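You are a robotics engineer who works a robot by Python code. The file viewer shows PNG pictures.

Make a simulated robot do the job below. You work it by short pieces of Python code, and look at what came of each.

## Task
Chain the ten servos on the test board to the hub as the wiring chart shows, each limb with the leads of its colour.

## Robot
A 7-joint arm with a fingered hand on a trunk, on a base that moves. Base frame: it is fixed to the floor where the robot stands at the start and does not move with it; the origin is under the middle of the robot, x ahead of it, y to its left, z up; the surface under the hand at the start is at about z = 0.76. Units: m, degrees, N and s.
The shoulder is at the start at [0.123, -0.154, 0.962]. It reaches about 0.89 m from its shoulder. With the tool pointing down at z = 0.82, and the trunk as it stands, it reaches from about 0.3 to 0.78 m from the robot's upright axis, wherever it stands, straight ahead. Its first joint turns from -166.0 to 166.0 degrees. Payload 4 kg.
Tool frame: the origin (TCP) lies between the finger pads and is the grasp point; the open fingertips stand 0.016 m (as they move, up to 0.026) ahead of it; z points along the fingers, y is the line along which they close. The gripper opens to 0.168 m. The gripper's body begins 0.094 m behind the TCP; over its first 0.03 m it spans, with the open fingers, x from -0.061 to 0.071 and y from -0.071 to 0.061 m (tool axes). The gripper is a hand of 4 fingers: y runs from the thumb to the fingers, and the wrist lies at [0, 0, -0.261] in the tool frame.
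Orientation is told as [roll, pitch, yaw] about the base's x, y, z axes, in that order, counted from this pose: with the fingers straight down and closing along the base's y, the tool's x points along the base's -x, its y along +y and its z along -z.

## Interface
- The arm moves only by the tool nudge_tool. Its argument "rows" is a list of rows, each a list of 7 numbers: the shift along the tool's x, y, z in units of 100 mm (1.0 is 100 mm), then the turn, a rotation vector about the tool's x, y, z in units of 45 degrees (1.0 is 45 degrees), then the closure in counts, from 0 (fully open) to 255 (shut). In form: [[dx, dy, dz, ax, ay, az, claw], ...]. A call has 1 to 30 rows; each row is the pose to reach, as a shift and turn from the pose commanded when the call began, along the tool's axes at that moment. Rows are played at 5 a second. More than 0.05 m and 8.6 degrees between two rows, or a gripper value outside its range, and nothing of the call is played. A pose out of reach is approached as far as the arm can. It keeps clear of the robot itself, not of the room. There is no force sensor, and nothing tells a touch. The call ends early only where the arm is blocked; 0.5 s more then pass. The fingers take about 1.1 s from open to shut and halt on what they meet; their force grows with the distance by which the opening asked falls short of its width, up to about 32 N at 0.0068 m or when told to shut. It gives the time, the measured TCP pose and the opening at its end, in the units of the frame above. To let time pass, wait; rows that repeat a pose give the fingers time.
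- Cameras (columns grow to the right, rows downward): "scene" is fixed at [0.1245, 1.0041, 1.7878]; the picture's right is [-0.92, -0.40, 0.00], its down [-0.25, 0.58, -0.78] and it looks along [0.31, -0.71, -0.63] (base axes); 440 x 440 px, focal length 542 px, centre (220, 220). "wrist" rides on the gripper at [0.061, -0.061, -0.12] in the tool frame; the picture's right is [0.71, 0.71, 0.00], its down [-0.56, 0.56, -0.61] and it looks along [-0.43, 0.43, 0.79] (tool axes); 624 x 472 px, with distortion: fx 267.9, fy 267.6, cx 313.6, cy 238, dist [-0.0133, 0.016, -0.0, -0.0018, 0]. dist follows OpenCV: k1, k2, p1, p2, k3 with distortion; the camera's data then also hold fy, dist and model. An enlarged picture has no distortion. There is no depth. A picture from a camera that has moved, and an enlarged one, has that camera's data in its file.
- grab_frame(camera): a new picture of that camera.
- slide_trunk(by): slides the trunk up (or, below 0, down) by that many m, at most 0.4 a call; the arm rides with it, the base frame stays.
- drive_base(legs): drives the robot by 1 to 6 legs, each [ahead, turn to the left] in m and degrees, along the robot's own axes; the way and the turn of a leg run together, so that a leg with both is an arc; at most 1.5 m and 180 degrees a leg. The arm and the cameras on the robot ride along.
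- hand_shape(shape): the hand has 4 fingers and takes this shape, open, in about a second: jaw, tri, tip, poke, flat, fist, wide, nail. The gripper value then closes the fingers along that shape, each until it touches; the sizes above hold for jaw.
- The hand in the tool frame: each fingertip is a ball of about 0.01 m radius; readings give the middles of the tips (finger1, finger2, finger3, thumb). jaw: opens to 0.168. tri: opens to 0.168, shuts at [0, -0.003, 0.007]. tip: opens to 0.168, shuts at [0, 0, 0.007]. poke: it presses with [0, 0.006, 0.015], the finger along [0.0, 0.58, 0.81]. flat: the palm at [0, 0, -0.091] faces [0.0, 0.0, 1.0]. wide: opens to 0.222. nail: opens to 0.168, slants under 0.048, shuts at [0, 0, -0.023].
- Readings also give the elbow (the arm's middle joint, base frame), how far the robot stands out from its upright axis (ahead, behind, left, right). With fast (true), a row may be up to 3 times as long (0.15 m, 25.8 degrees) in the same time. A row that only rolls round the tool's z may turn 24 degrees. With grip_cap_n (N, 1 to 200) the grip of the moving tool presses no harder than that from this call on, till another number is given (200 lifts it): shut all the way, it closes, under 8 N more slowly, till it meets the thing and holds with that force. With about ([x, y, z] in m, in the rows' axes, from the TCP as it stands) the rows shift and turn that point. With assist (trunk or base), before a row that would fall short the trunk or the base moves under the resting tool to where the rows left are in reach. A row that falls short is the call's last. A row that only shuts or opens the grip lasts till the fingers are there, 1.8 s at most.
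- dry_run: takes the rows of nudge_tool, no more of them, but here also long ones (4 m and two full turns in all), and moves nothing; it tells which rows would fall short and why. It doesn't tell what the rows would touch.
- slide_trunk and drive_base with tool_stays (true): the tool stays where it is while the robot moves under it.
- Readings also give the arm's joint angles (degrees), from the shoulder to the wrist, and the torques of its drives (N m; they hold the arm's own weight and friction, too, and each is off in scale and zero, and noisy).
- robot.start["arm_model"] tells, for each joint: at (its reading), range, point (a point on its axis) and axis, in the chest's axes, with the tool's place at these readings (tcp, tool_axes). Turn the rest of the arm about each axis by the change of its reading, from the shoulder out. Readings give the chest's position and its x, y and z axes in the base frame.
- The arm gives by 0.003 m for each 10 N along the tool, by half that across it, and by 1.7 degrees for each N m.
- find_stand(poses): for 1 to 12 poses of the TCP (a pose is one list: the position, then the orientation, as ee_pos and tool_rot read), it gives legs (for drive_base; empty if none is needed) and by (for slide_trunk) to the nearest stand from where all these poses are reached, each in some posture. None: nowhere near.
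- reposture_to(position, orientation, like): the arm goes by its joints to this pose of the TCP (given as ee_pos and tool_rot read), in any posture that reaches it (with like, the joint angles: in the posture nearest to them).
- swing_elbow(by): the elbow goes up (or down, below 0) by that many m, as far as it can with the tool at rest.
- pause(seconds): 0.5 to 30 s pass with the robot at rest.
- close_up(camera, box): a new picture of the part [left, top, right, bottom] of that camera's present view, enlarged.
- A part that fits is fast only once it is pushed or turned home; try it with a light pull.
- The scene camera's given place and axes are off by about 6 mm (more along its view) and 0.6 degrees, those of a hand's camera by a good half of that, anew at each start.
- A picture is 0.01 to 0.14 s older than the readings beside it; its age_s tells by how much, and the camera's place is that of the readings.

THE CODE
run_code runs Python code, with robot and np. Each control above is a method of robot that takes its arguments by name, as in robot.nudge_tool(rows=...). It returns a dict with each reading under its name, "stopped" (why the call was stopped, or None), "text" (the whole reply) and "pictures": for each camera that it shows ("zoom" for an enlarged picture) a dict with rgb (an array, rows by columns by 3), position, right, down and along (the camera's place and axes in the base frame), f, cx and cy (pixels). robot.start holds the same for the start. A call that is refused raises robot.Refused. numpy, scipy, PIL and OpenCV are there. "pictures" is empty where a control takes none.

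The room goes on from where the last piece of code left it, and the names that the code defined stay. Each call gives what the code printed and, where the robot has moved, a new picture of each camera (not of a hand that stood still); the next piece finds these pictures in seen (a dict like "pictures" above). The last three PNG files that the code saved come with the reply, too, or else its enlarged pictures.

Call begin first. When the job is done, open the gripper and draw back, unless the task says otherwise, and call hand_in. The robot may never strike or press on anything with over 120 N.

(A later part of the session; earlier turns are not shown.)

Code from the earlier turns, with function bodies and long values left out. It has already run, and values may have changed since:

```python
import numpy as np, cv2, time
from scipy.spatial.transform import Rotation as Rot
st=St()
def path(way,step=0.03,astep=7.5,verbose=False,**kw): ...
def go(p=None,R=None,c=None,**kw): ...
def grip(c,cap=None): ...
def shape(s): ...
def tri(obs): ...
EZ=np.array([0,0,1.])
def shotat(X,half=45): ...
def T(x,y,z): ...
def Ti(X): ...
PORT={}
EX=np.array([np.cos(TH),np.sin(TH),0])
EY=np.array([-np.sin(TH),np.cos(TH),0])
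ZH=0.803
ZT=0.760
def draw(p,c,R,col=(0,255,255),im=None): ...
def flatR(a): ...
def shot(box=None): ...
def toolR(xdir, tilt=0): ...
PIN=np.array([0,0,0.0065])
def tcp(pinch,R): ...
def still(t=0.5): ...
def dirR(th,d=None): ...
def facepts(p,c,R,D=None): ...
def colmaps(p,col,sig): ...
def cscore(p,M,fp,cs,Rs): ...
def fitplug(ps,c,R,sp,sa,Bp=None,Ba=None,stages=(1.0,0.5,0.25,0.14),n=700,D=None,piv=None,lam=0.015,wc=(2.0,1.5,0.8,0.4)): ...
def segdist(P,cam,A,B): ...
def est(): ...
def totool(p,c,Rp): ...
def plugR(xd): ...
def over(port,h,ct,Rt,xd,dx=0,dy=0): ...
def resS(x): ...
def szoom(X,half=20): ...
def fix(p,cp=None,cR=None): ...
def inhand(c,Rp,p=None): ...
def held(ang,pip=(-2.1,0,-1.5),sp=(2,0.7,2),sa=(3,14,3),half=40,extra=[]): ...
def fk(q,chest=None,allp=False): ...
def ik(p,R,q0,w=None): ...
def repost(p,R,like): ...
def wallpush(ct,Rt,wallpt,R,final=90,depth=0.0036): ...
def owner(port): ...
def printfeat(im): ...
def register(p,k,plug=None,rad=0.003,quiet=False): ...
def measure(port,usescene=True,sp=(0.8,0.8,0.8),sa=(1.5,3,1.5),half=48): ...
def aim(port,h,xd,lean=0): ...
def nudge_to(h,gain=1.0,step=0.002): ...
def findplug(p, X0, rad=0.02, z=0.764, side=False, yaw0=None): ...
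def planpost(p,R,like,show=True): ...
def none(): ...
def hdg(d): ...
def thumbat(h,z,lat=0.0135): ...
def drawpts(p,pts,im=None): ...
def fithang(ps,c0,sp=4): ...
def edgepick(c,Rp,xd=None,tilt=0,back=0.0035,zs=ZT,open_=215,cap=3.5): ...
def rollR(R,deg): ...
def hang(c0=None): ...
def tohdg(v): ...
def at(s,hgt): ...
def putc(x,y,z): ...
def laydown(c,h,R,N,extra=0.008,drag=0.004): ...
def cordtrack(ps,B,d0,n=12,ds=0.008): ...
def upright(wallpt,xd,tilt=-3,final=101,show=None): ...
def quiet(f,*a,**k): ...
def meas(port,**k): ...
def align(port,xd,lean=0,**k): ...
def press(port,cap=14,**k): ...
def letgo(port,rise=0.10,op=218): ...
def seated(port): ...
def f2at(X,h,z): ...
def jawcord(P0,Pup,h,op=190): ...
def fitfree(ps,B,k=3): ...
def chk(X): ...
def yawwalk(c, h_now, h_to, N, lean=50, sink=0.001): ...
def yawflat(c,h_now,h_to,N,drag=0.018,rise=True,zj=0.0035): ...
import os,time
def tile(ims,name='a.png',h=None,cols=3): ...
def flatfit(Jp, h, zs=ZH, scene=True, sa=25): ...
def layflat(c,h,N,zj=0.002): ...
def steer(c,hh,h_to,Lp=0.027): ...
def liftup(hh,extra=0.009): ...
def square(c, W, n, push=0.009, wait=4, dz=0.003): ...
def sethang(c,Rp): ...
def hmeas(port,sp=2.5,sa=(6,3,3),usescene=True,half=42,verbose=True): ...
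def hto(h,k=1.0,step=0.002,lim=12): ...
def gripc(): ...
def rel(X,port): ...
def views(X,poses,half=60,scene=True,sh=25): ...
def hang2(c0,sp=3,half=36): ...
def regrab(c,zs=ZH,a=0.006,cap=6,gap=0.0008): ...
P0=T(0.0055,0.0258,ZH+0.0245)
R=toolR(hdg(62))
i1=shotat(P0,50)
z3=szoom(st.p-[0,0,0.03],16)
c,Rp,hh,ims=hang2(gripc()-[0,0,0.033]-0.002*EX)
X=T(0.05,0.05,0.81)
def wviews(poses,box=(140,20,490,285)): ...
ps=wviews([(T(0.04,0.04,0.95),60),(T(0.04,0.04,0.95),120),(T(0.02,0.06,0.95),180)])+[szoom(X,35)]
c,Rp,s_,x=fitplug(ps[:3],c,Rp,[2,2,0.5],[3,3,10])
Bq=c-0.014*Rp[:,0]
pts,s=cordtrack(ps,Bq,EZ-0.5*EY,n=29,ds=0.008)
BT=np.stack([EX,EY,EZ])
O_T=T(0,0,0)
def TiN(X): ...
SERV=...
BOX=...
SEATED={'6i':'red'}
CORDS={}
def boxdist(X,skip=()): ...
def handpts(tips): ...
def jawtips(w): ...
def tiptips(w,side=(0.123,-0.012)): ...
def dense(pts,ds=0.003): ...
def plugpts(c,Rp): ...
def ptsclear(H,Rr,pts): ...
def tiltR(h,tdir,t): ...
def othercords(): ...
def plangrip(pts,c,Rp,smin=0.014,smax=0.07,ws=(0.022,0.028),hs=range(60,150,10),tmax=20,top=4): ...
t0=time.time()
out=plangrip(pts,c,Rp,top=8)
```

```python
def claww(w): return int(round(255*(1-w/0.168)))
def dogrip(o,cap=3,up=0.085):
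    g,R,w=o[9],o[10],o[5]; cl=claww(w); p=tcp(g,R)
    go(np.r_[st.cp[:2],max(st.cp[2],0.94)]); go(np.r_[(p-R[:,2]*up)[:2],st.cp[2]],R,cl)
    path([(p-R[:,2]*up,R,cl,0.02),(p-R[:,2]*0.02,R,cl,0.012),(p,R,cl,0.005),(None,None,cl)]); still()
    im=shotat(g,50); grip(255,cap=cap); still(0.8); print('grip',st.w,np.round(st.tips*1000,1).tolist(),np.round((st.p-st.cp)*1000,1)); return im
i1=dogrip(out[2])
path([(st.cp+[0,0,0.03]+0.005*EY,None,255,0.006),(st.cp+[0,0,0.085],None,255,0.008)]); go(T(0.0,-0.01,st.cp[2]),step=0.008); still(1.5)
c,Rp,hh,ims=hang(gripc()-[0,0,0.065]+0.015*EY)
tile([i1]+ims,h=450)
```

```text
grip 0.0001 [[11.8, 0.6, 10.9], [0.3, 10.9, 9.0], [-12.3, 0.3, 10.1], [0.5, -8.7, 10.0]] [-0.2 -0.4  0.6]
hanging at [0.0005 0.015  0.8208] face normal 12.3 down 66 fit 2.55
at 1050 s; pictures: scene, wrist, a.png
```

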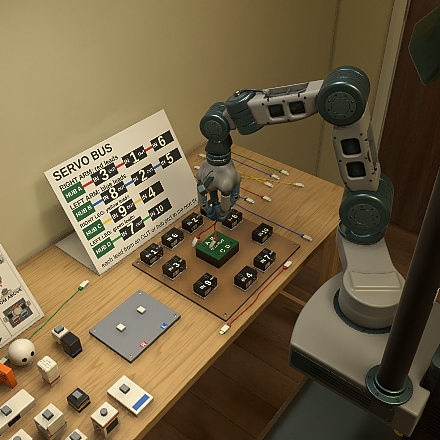

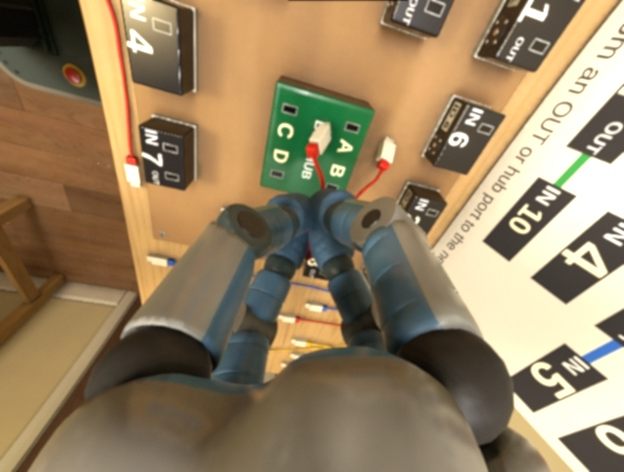

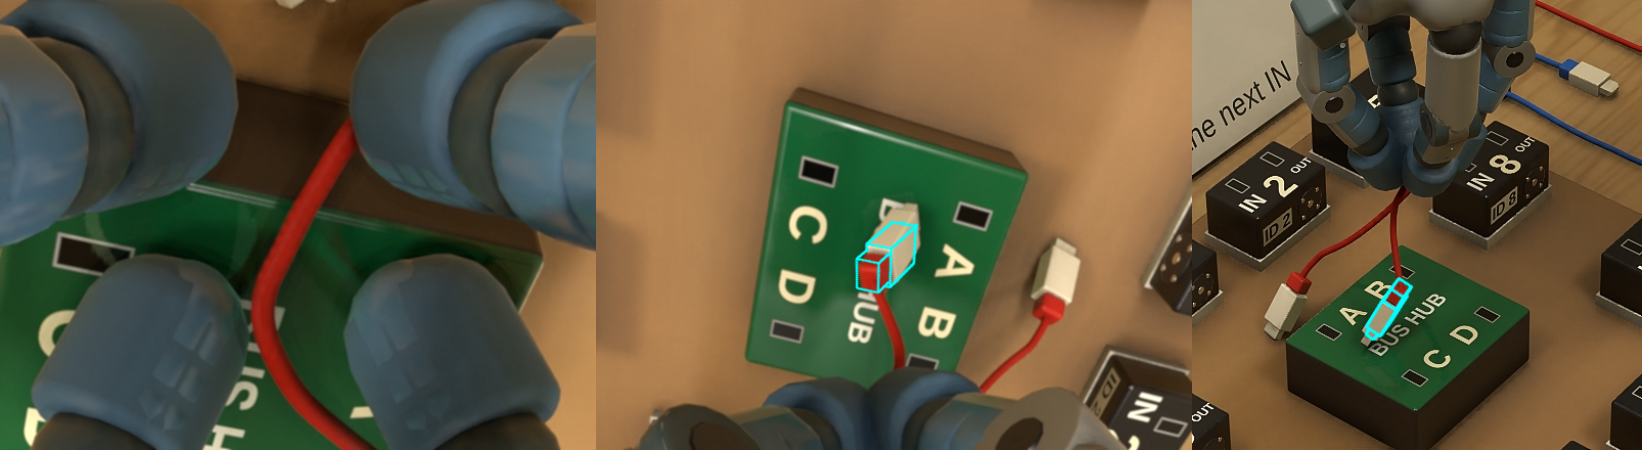

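```python
SEATED={}
go(st.cp+[0,0,0.012]+0.005*EX,step=0.004); still(1.5)
c,Rp,hh,ims=hang2(T(0.004,0.004,0.829),4,45)
def pfit(c0,R0,sp=3,sa=(8,10,10),half=45,sh=16,verbose=True):
    ps=[shotat(c0,half),szoom(c0,sh)]; c,Rp,s_,x=fitplug(ps,c0,R0,[sp]*3,sa,stages=(1.5,0.7,0.3,0.14)); sethang(c,Rp); st.fit=s_
    J=c-0.014*Rp[:,0]
    if verbose: print(' nose',np.round(Ti(c+0.017*Rp[:,0]),4),'lean',np.round(np.degrees(BT[:2]@-Rp[:,0]),0),'normal',round(tohdg(Rp[:,2])%180),'joint-pinch',np.round(BT@(J-st.p-st.R@PIN)*1000,1),'fit',round(s_,2),round(st.cc,2),'w',st.w)
    return c,Rp,[draw(p,c,Rp) for p in ps]
d=np.r_[0,0,ZH+0.017-c[2]]; go(st.cp+d,step=0.003); still(0.6); c,Rp,im=pfit(c+d,Rp,2); ims+=im
for i in range(2):
    v=c+0.014*EZ-gripc(); v*=0.01/np.linalg.norm(v)
    path([(st.cp+v*0.3,None,241),(st.cp+v,None,241),(None,None,241),(None,None,255)]); still(0.6)
    c,Rp,im=pfit(c,Rp); ims+=im
tile(ims,h=400,cols=4)
```

```text
hanging at [0.0011 0.0034 0.8279] face normal 24.6 down 89 fit 2.36
  in tool [ 10.7 -10.6  86.6]
 nose [0.001  0.0031 0.8035] lean [0. 1.] normal 25 joint-pinch [ -5.1  14.8 -73.8] fit 1.5 0.89 w 0.0001
 nose [0.0008 0.0032 0.8033] lean [-35. -11.] normal 23 joint-pinch [-22.7   4.6 -70.2] fit 1.7 0.87 w 0.0001
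 nose [0.0091 0.0055 0.8043] lean [-50. -17.] normal 27 joint-pinch [-20.7   2.2 -70.6] fit 1.91 0.91 w 0.0001
at 1065 s; pictures: scene, wrist, a.png
```

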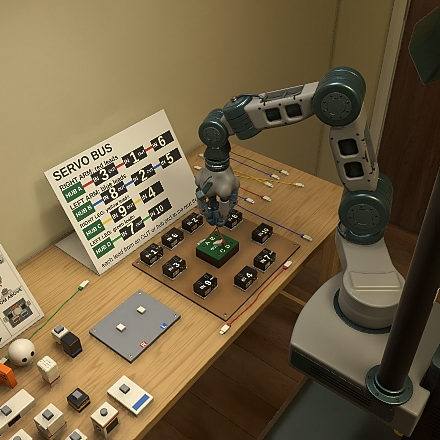

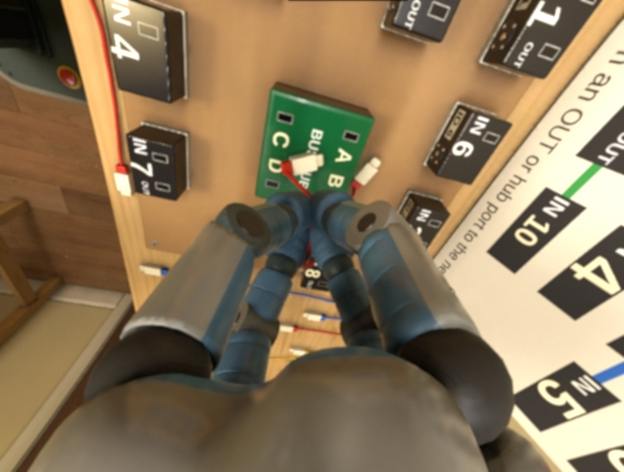

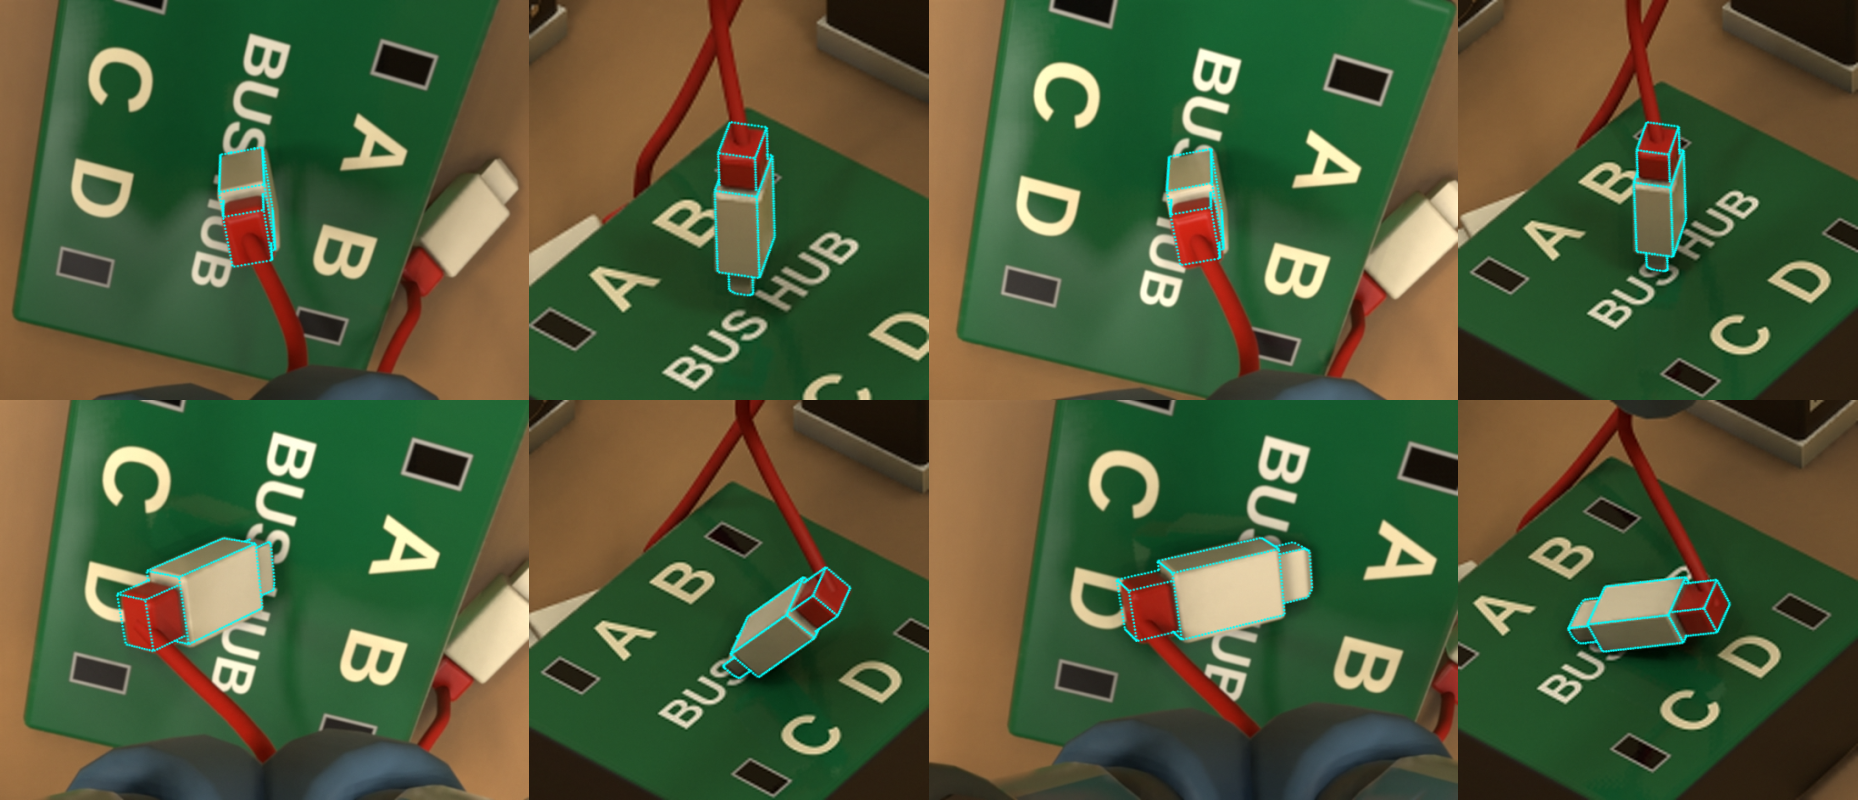

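```python
go(st.cp+[0,0,0.06],step=0.008); go(T(-0.02,0.04,0.97),step=0.01); still(1.5)
w=shot(); z=szoom(st.p-[0,0,0.06],45); print(st.w)
tile([w,z],h=600)
```

```text
0.0001
at 1074 s; pictures: scene, wrist, a.png
```

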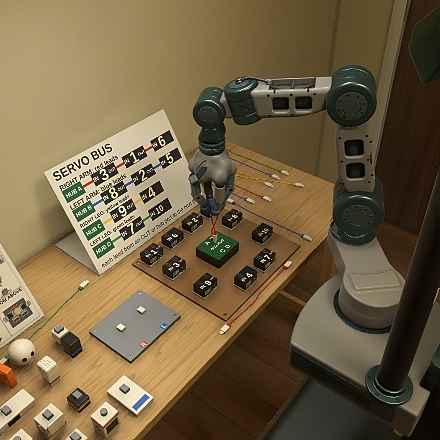

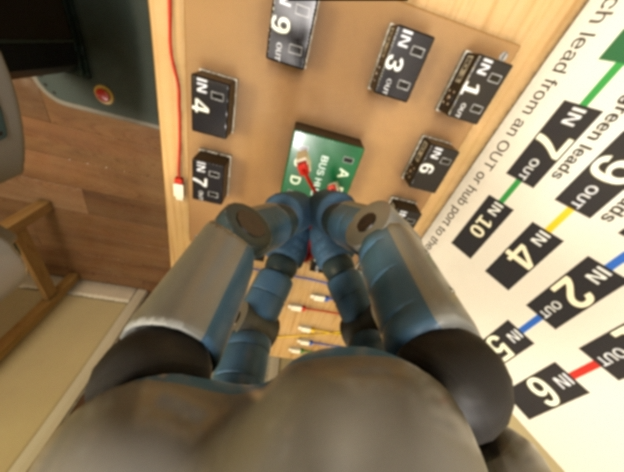

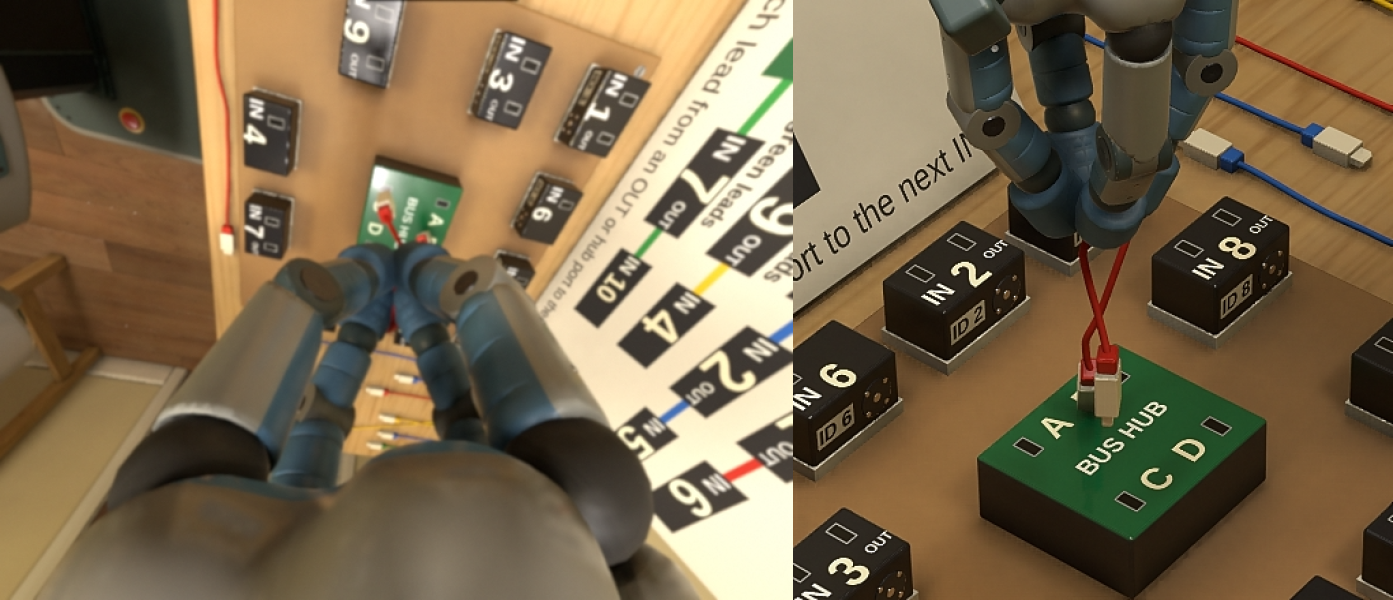

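```python
go(T(-0.012,0.10,0.975),toolR(hdg(225)),step=0.01,astep=5); still(1.5)
w=shot(); z=szoom(st.p-[0,0,0.06],35); print(st.w, st.r['joint angles'])
tile([w,z],h=600)
```

```text
0.0001 [45.1, -79.3, 11.1, 93.9, -0.9, 75.0, -99.5]
at 1088 s; pictures: scene, wrist, a.png
```

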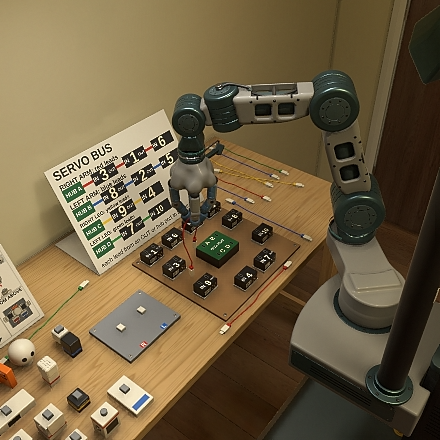

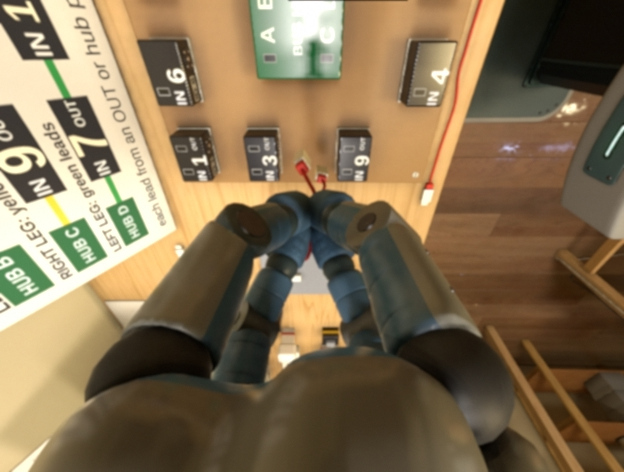

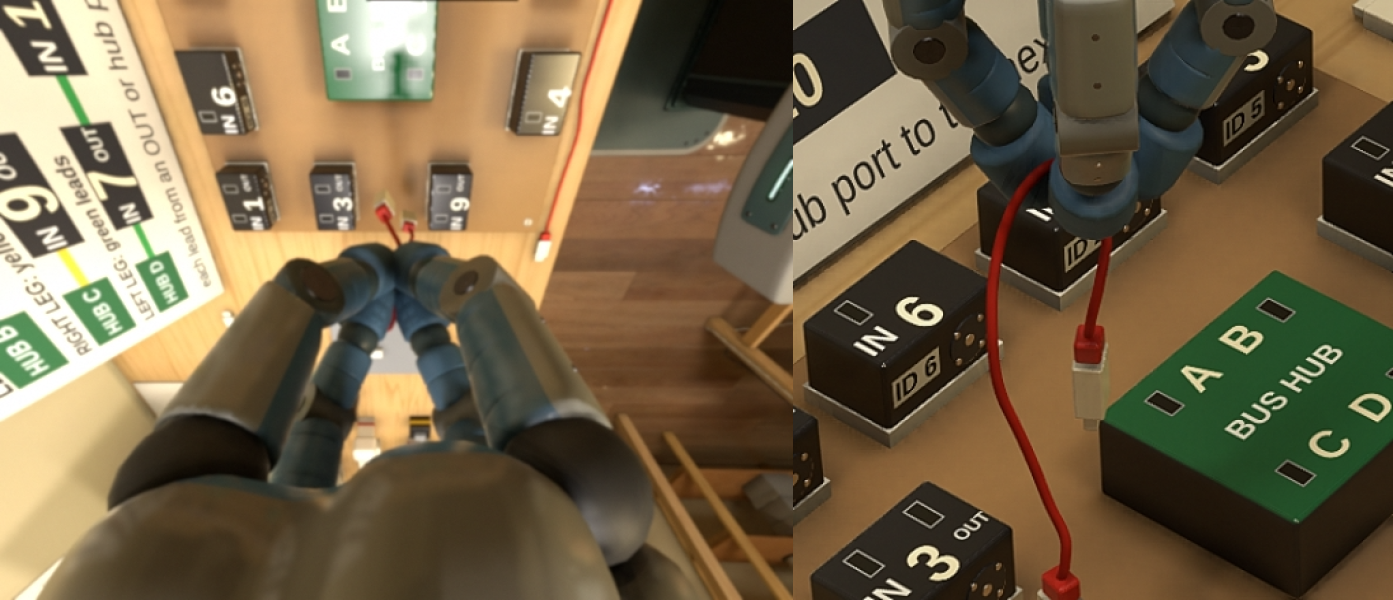

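```python
Xs,e=tri([(w,322,177),(z,(1062-793)*z['rgb'].shape[1]/600,585*z['rgb'].shape[0]/600)]); print(Ti(Xs),e)
ps=[shotat(Xs,30),szoom(Xs-[0,0,0.012],14)]
c,Rp=fitfree(ps,Xs); print('normal',tohdg(Rp[:,2]),Ti(st.p))
tile([draw(p,c,Rp) for p in ps],h=450)
```

```text
[-0.0228  0.1313  0.8328] [array([-0.3,  0.2]), array([1.1, 0.4])]
plug [-0.0226  0.1325  0.8195] down 89 axis hdg 7 width hdg 167 width elev -1 fit 1.74
normal 76.5968418191641 [-0.0119  0.0999  0.976 ]
at 1091 s; pictures: a.png
```

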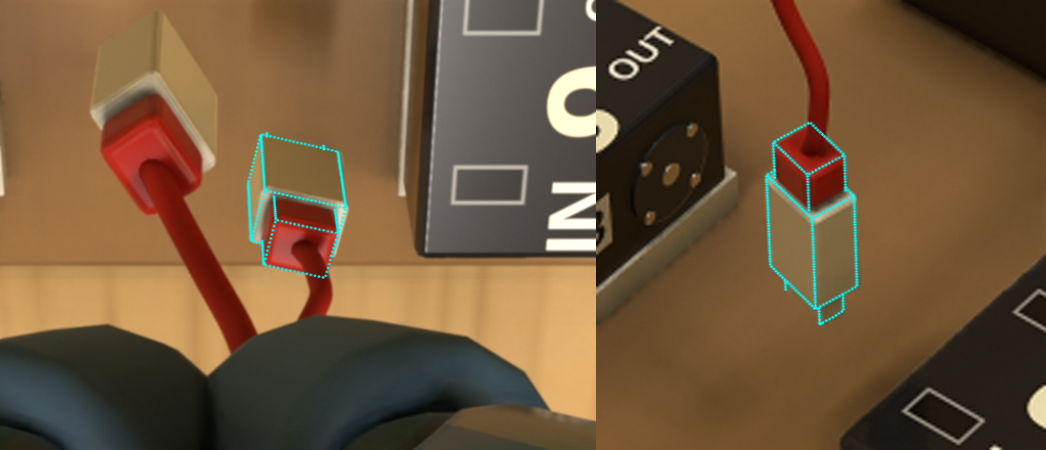

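```python
go(None,toolR(hdg(238)),astep=4); still()
ps=[shotat(c,30),szoom(c,16)]; c,Rp,hh=fithang(ps,c,5)
N=T(-0.012,0.216,ZT); off=st.cp-(c+0.017*Rp[:,0]); print(BT@off)
path([(N+off+[0,0,0.03],None,255,0.008),(None,None,255),(None,None,255),(N+off+[0,0,0.002],None,255,0.005)]); still()
v=BT@off; L=np.hypot(v[1],v[2]); a0=np.arctan2(-v[1],v[2])
def arc(a,L): return N+v[0]*EX-L*np.sin(a)*EY+L*np.cos(a)*EZ
ims=[]
for a1,a2,L1,L2 in ((a0,np.radians(30),L,L+0.003),(np.radians(30),np.radians(50),L+0.003,L+0.018)):
    path([(arc(a,l),None,255) for a,l in zip(np.linspace(a1,a2,12),np.linspace(L1,L2,12))]); still()
    ims+=[szoom(T(-0.012,0.14,0.81),35)]
print(Ti(st.p)); ims+=[szoom(T(-0.012,0.19,0.775),14),shot()]
tile(ims,h=450,cols=4)
```

```text
hanging at [-0.0295  0.1295  0.8189] face normal 76.8 down 89 fit 1.75
[ 0.0172 -0.0295  0.1731]
[0.0075 0.0688 0.8851]
at 1114 s; pictures: scene, wrist, a.png
```

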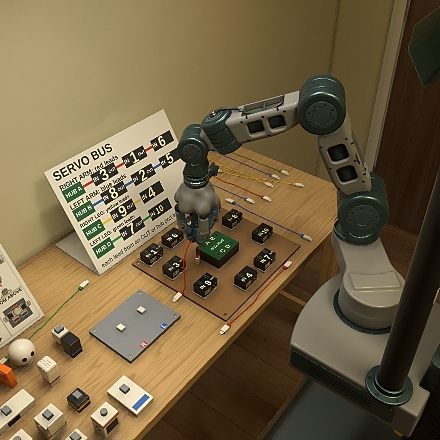

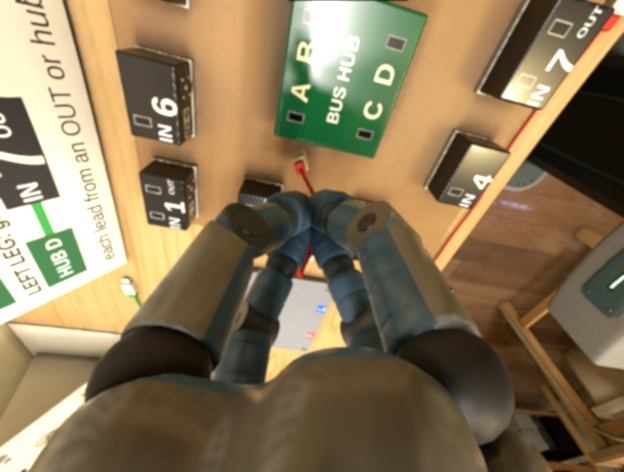

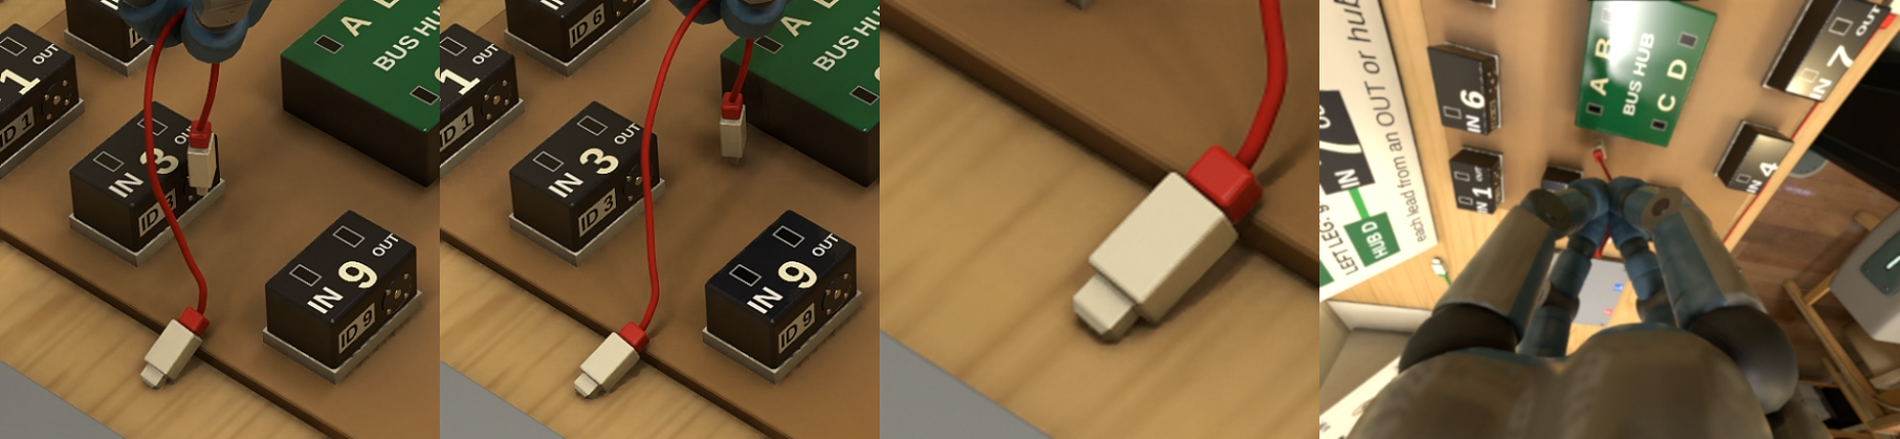

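```python
def slopeR(h,sl): return flatR(hdg(h))@Rot.from_rotvec([0,0,0]).as_matrix() if sl==0 else Rot.from_rotvec(np.radians(sl)*np.cross(EZ,hdg(h))).as_matrix()@flatR(hdg(h))
def stfit(X,h,sl=20,sp=4,wrist=True,sa=(6,6,12)):
    ps=([shotat(X,36)] if wrist else [])+[szoom(X,14)]
    c,Rp,s_,x=fitplug(ps,X,slopeR(h,sl),[sp,sp,1.0],sa,stages=(2,1.0,0.5,0.25,0.14),wc=(2,2,1.5,0.8,0.4)); st.fit=s_
    print(' plug',np.round(Ti(c),4),'hdg',round(tohdg(Rp[:,0]),1),'slope',round(np.degrees(np.arcsin(-Rp[2,0])),1),'roll',round(np.degrees(np.arcsin(Rp[2,1])),1),'fit',round(s_,2),round(st.cc,2))
    return c,Rp,[draw(p,c,Rp) for p in ps]
c,Rp,ims=stfit(T(-0.012,0.184,0.769),90,wrist=False)
path([(T(-0.025,0.058,0.865),None,255,0.005),(T(-0.07,0.055,0.825),None,255,0.005)]); still()
ims+=[szoom(T(-0.03,0.12,0.79),35)]
path([(None,None,235),(None,None,215),(None,None,190)]); still(); go(st.cp+[0,0,0.06]-0.02*EY,step=0.008); go(st.cp+[0,0,0.05],c=0); 
go(T(-0.012,0.15,0.93),toolR(hdg(90))); still(); shape('tip'); grip(190)
c,Rp,im=stfit(c,90); ims+=im+[szoom(T(-0.03,0.12,0.79),35),shot()]
tile(ims,h=400,cols=4)
```

```text
plug [-0.0195  0.1839  0.7685] hdg 83.2 slope 19.1 roll -4.1 fit 1.8 0.97
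 plug [-0.0186  0.2054  0.7669] hdg 66.9 slope 17.4 roll -8.0 fit 1.1 0.81
at 1139 s; pictures: scene, wrist, a.png
```

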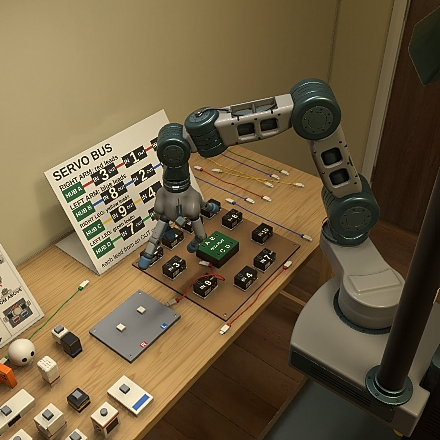

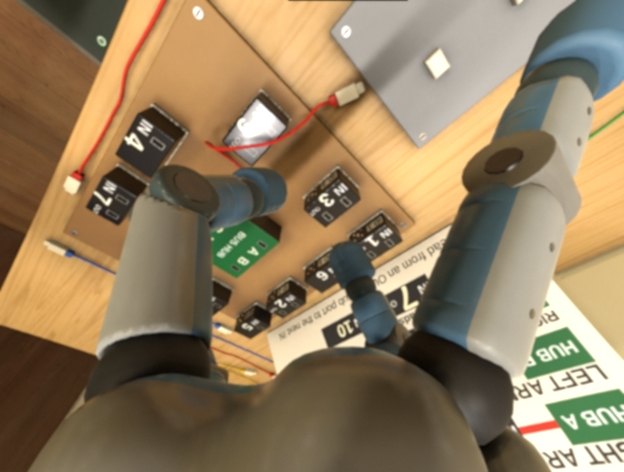

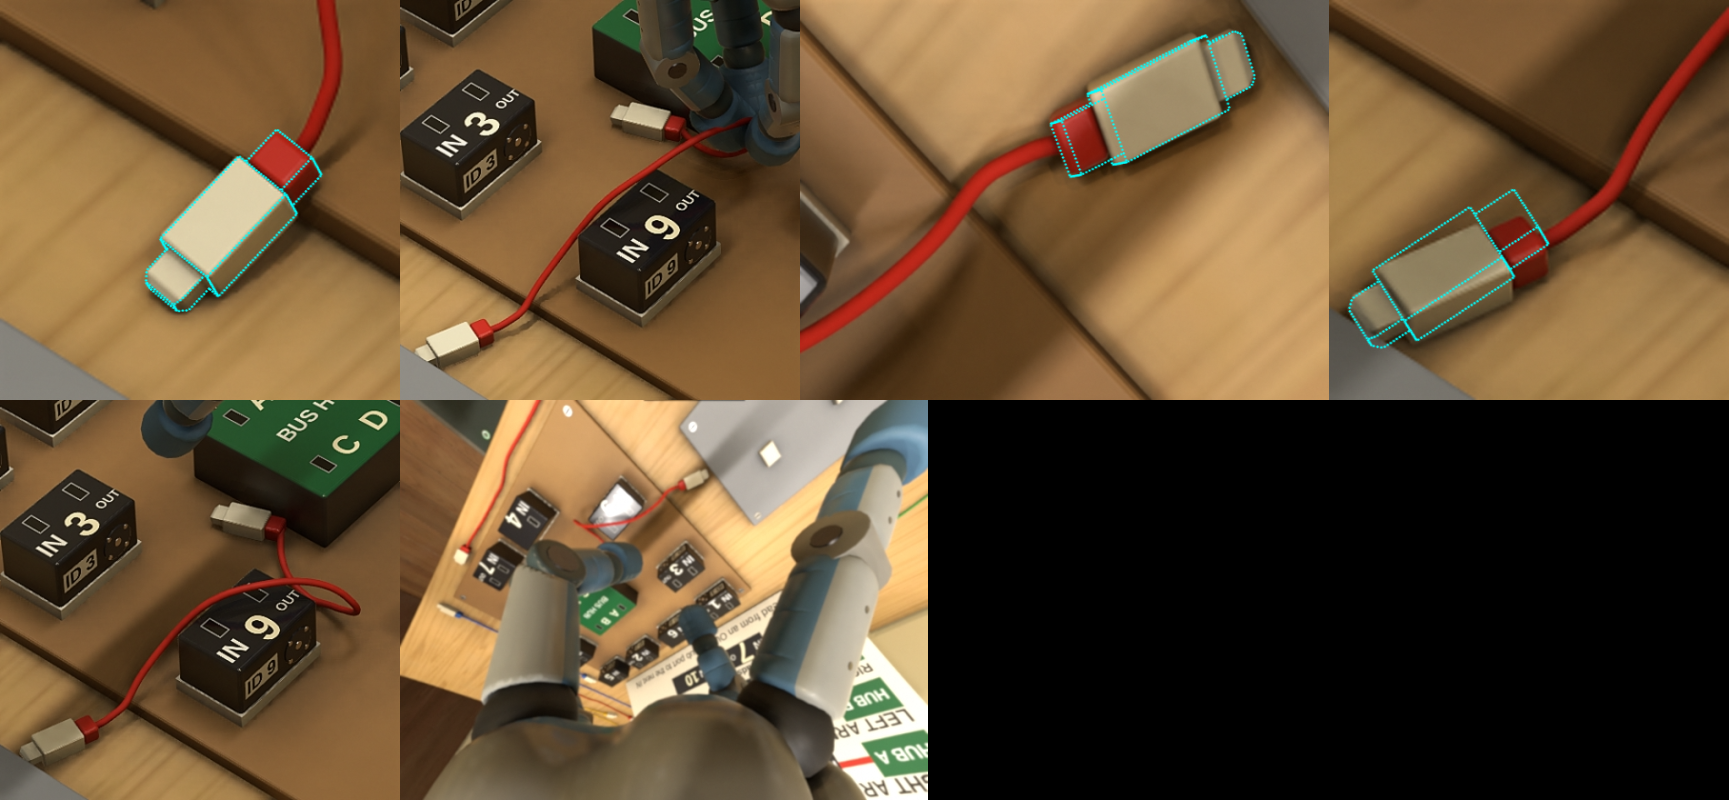

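```python
def tipclear(pinch,R,w=0.025,cords=None,skip=(),verbose=True):
    res=[]
    for side in ((0.123,-0.012),(0.11,-0.003)):
        P,Rr,F=handpts(tiptips(w,side)); H=tcp(pinch,R)+P@R.T; b=boxdist(H,skip)-Rr
        res.append([b[F==k].min() for k in range(4)])
        if cords is not None: res.append([ptsclear(H[F==k],Rr[F==k],cords)-0.0015 for k in range(4)])
    res=np.round(np.array(res)*1000,1)
    if verbose: print(' clear f1,f2,f3,th',res.tolist())
    return res
w=shotat(c,36); c,Rp=findplug(w,c,0.008,0.764,yaw0=67-15.4)
for h in (70,78,86,94): print(h); tipclear(np.r_[(c-0.0035*Rp[:,0])[:2],0.7703],toolR(hdg(h)))
tile([draw(w,c,Rp)],h=400)
```

```text
plug at [-0.0184  0.2048  0.7639] heading in table frame 70.4 fit 0.85 1.82 0.98
70
 clear f1,f2,f3,th [[8.6, 0.1, -3.3, 0.1], [-0.4, 0.1, -13.2, 0.1]]
78
 clear f1,f2,f3,th [[8.6, 0.1, 1.2, 0.1], [-0.4, 0.1, -8.5, 0.1]]
86
 clear f1,f2,f3,th [[8.6, 0.1, 8.6, 0.1], [-0.4, 0.1, -0.4, 0.1]]
94
 clear f1,f2,f3,th [[8.6, 0.1, 8.6, 0.1], [-0.4, 0.1, -0.4, 0.1]]
at 1139 s; pictures: a.png
```

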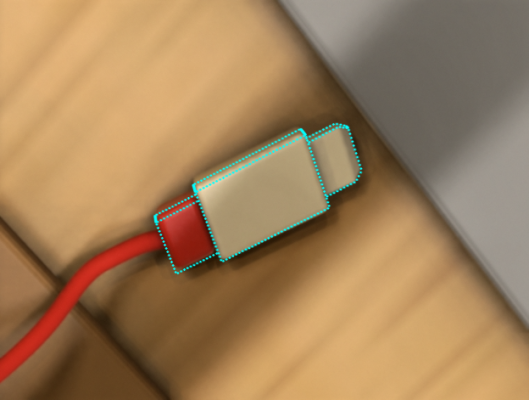

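```python
R=toolR(hdg(86)); g=c-0.003*Rp[:,0]
go(tcp(np.r_[g[:2],0.90],R),R,215)
edgepick(c,Rp,xd=hdg(86),back=0.003)
go(st.cp+[0,0,0.016],step=0.004); still()
c1=c+[0,0,0.016]; c1,R1,ims=stfit(c1,78,0,2)
tile(ims+[szoom(T(-0.03,0.12,0.79),35)],h=450)
```

```text
edge grip w 0.009 err [ 0.3 -0.5  1. ]
 plug [-0.0175  0.2041  0.7783] hdg 75.2 slope 4.4 roll 6.4 fit 1.23 0.72
at 1146 s; pictures: scene, wrist, a.png
```

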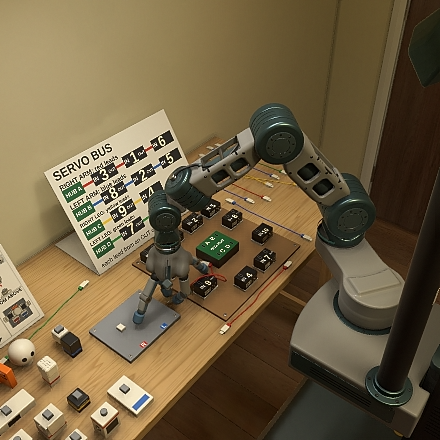

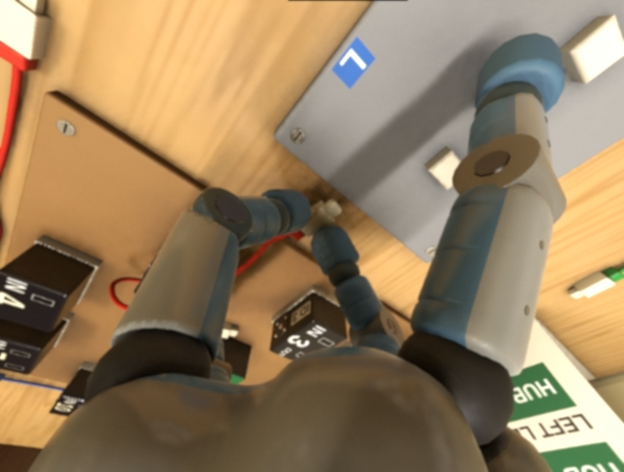

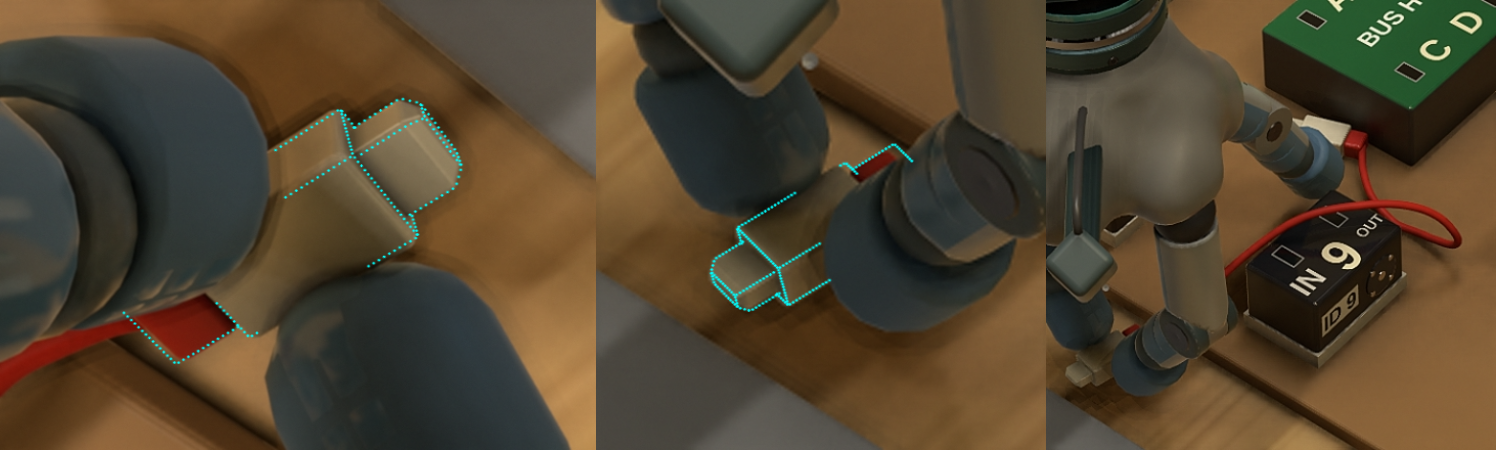

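```python
sethang(c1,R1); R=toolR(hdg(92))
def at_c(X,R): return X-R@st.ct
Xc=T(-0.016,0.183,0.7745)
path([(at_c(Xc+[0,0,0.012],R),R,255,0.005),(at_c(Xc+[0,0,0.012]-0.018*EY,R),R,255,0.005),(None,None,255),(at_c(Xc+[0,0,0.004],R),R,255,0.005),(at_c(Xc,R),R,255,0.002),(None,None,255)]); still()
z0=szoom(Xc,14); grip(218); still(1.0)
c,Rp,ims=stfit(Xc-[0,0,0.006],82,20,2.5)
tile([z0]+ims,h=450)
```

```text
plug [-0.0183  0.1818  0.7675] hdg 101.9 slope 22.0 roll 6.5 fit 1.44 0.85
at 1152 s; pictures: scene, wrist, a.png
```

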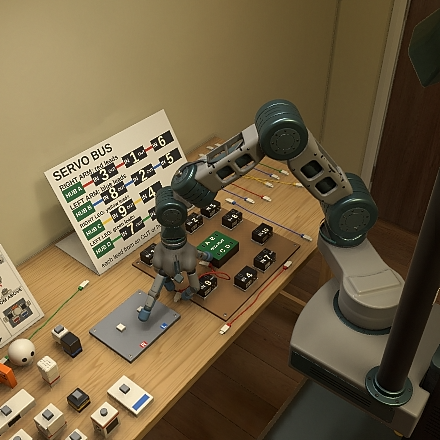

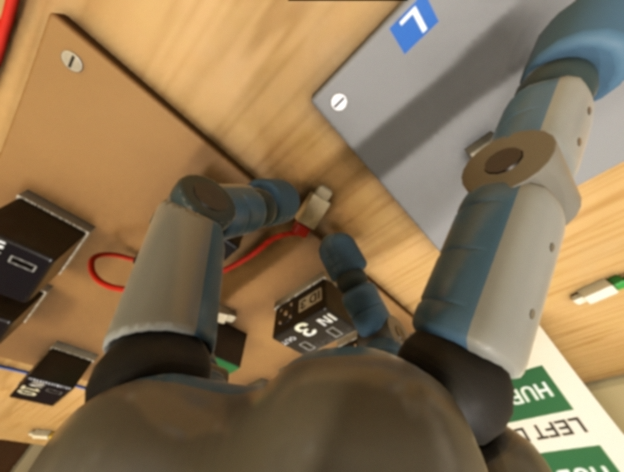

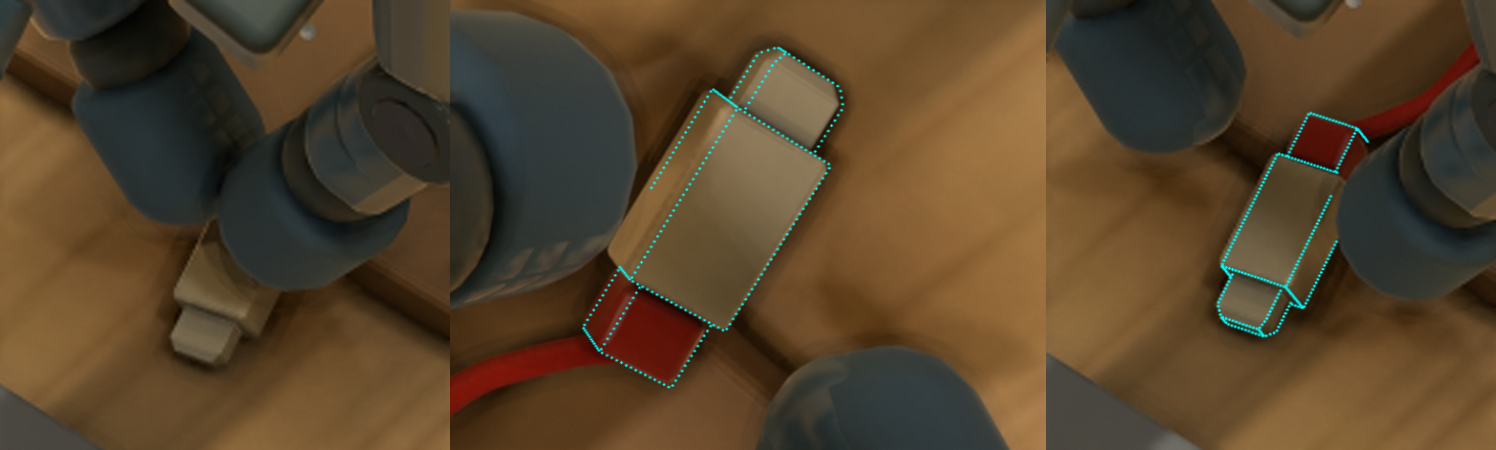

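```python
R=toolR(hdg(96)); ax=Rp[:,0]
g=c+ax*((0.1815-Ti(c)[1])/(ax@EY)); g[2]=ZT+0.0098
tipclear(g,R)
path([(tcp(g+[0,0,0.012]+0.002*EY,R),R,218,0.004),(tcp(g+0.001*EY,R),R,218,0.003),(tcp(g,R),R,218),(None,None,218)]); still(); print(np.round(BT@(st.p-st.cp)*1000,1))
grip(255,cap=4); still(0.6); print(st.w,np.round(BT@(st.p-st.cp)*1000,1))
go(st.cp+[0,0,0.02]+0.003*EY,step=0.004); still()
z=szoom(st.p-[0,0,0.01],14); p,c,Rp,d=held(22,pip=(-2,0,1.5),extra=[z])
tile([draw(p,c,Rp),draw(z,c,Rp)],h=450)
```

```text
 clear f1,f2,f3,th [[8.1, -0.4, 4.3, -1.6], [-0.9, -0.4, -0.9, -1.6]]
[-0.3 -0.3  1.8]
0.007 [ 0.6 -0.5  2.3]
fit 1.16 0.81 {'pip': array([-2.6,  0.8,  3.5]), 'ang': 34.1, 'skew': array([2.4, 0.2]), 'down': 34.0} w 0.0069
at 1158 s; pictures: scene, wrist, a.png
```

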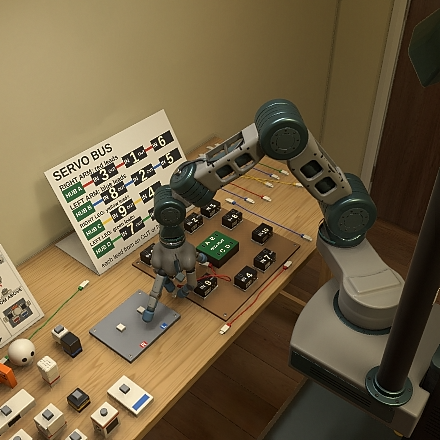

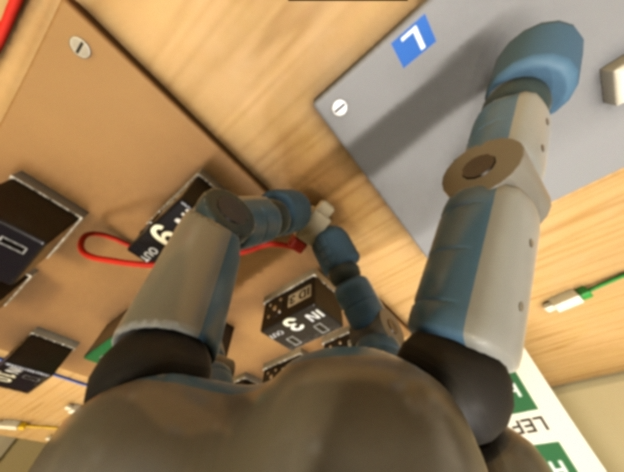

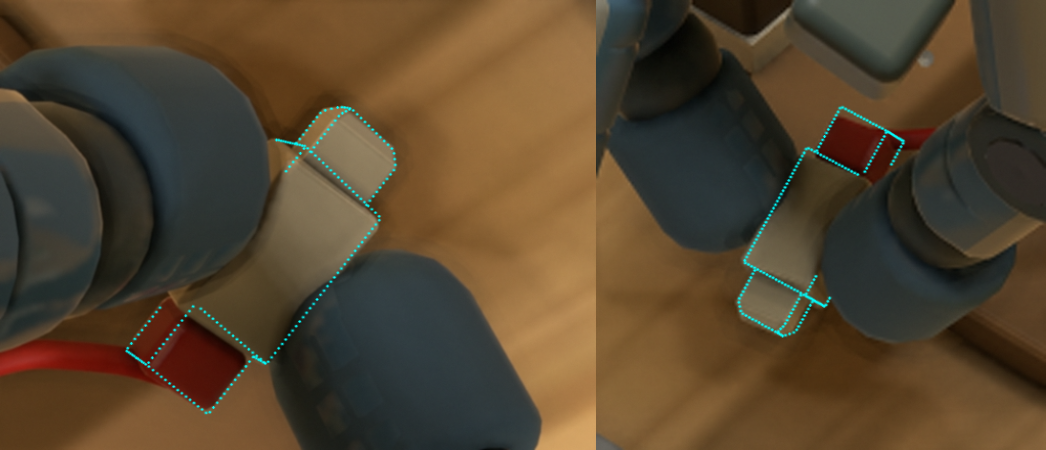

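```python
def edgeroll(E,xd,th0,th1,delta=0.003,tilt=0,dh=0.0015):
    R=toolR(xd,tilt); pp=st.d['pip']/1000; L=0.017+pp[0]-delta; h=pp[2]+0.0035
    def P(th,hh): t=np.radians(th); return tcp(E+L*(np.cos(t)*xd-np.sin(t)*EZ)+hh*(np.sin(t)*xd+np.cos(t)*EZ),R)
    way=[(np.r_[st.cp[:2],max(st.cp[2],ZH+0.03)],None,255,0.008),(P(th0,h)+[0,0,0.02],R,255,0.008),(P(th0,h+0.003),R,255,0.004),(None,None,255)]
    n=max(3,int((th1-th0)/4)); way+=[(P(t,hh),R,255) for t,hh in zip(np.linspace(th0,th1,n),np.linspace(h,h-dh,n))]
    path(way); still(); print(' roll err',np.round(BT@(st.p-st.cp)*1000,1),st.w); z=szoom(E,14)
    path([(st.cp+0.004*xd+[0,0,0.002],None,255,0.002),(st.cp+0.006*xd+[0,0,0.02],None,255,0.006)]); still()
    z2=szoom(st.p-[0,0,0.01],14); pp=st.d['pip']; p,c,Rp,d=held(th1-tilt-3,pip=(pp[0],0,pp[2]-1.5),sa=(4,10,3),extra=[z2])
    return [z,draw(p,c,Rp),draw(z2,c,Rp)]
ims=edgeroll(T(-0.060,0.152,ZH),EY,34,58)
tile(ims,h=450)
```

```text
roll err [0.  0.4 2.5] 0.007
fit 1.48 0.89 {'pip': array([-2.4,  0.6,  4.1]), 'ang': 44.7, 'skew': array([-1. ,  1.1]), 'down': 44.5} w 0.007
at 1166 s; pictures: scene, wrist, a.png
```

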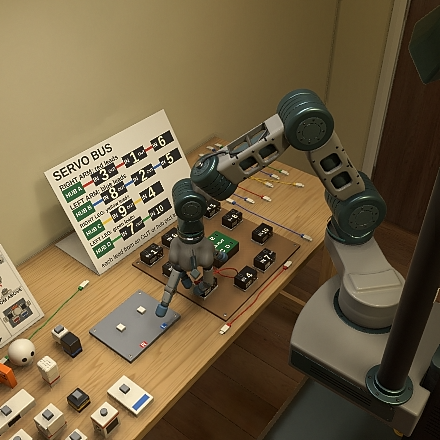

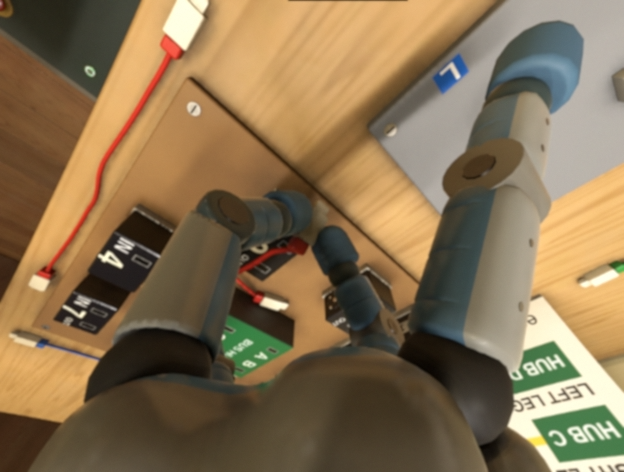

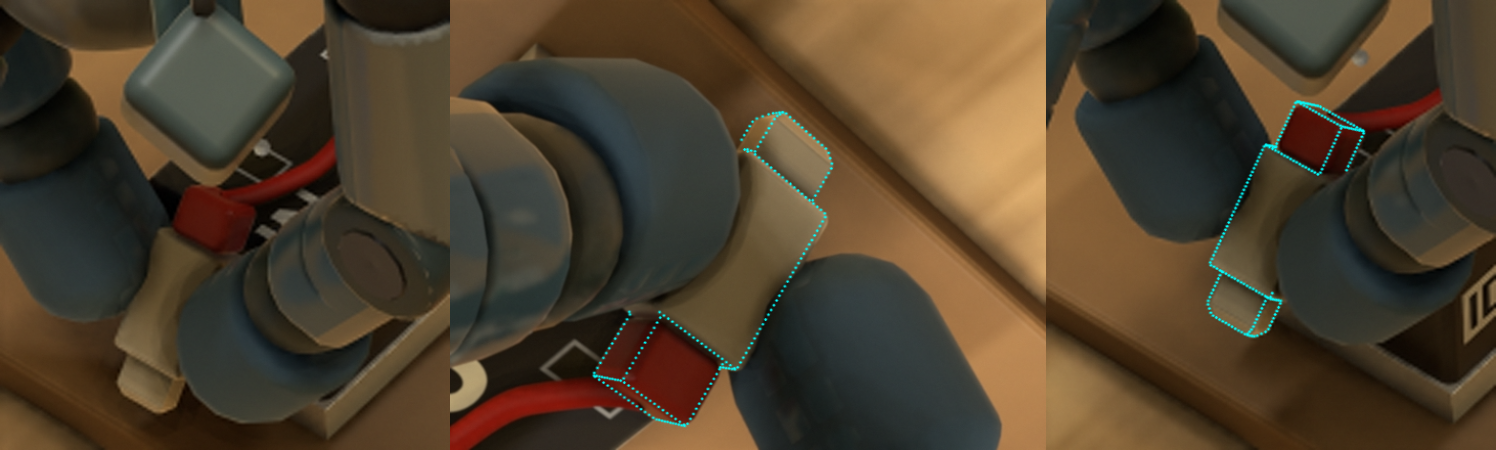

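```python
path([(st.cp+[0,0,0.025],None,255,0.008),(T(0.045,0.07,0.86),None,255,0.012)])
ims=upright(T(0.045,0.0985,ZH),EY,tilt=0,final=101)
tile(ims,h=450)
```

```text
at [0.6302 0.0986 0.8248] [   0.1    0.1 -105.3] err [ 0.7578 -1.2011  1.6429] 0.18 w 0.007 q [44.0, -74.4, 31.4, 95.6, 0.0, 52.9, 30.9]
fit 0.88 0.43 {'pip': array([-2.8,  0.5,  2.8]), 'ang': 89.5, 'skew': array([-3. ,  0.2]), 'down': 87.0} w 0.007
at 1176 s; pictures: scene, wrist, a.png
```

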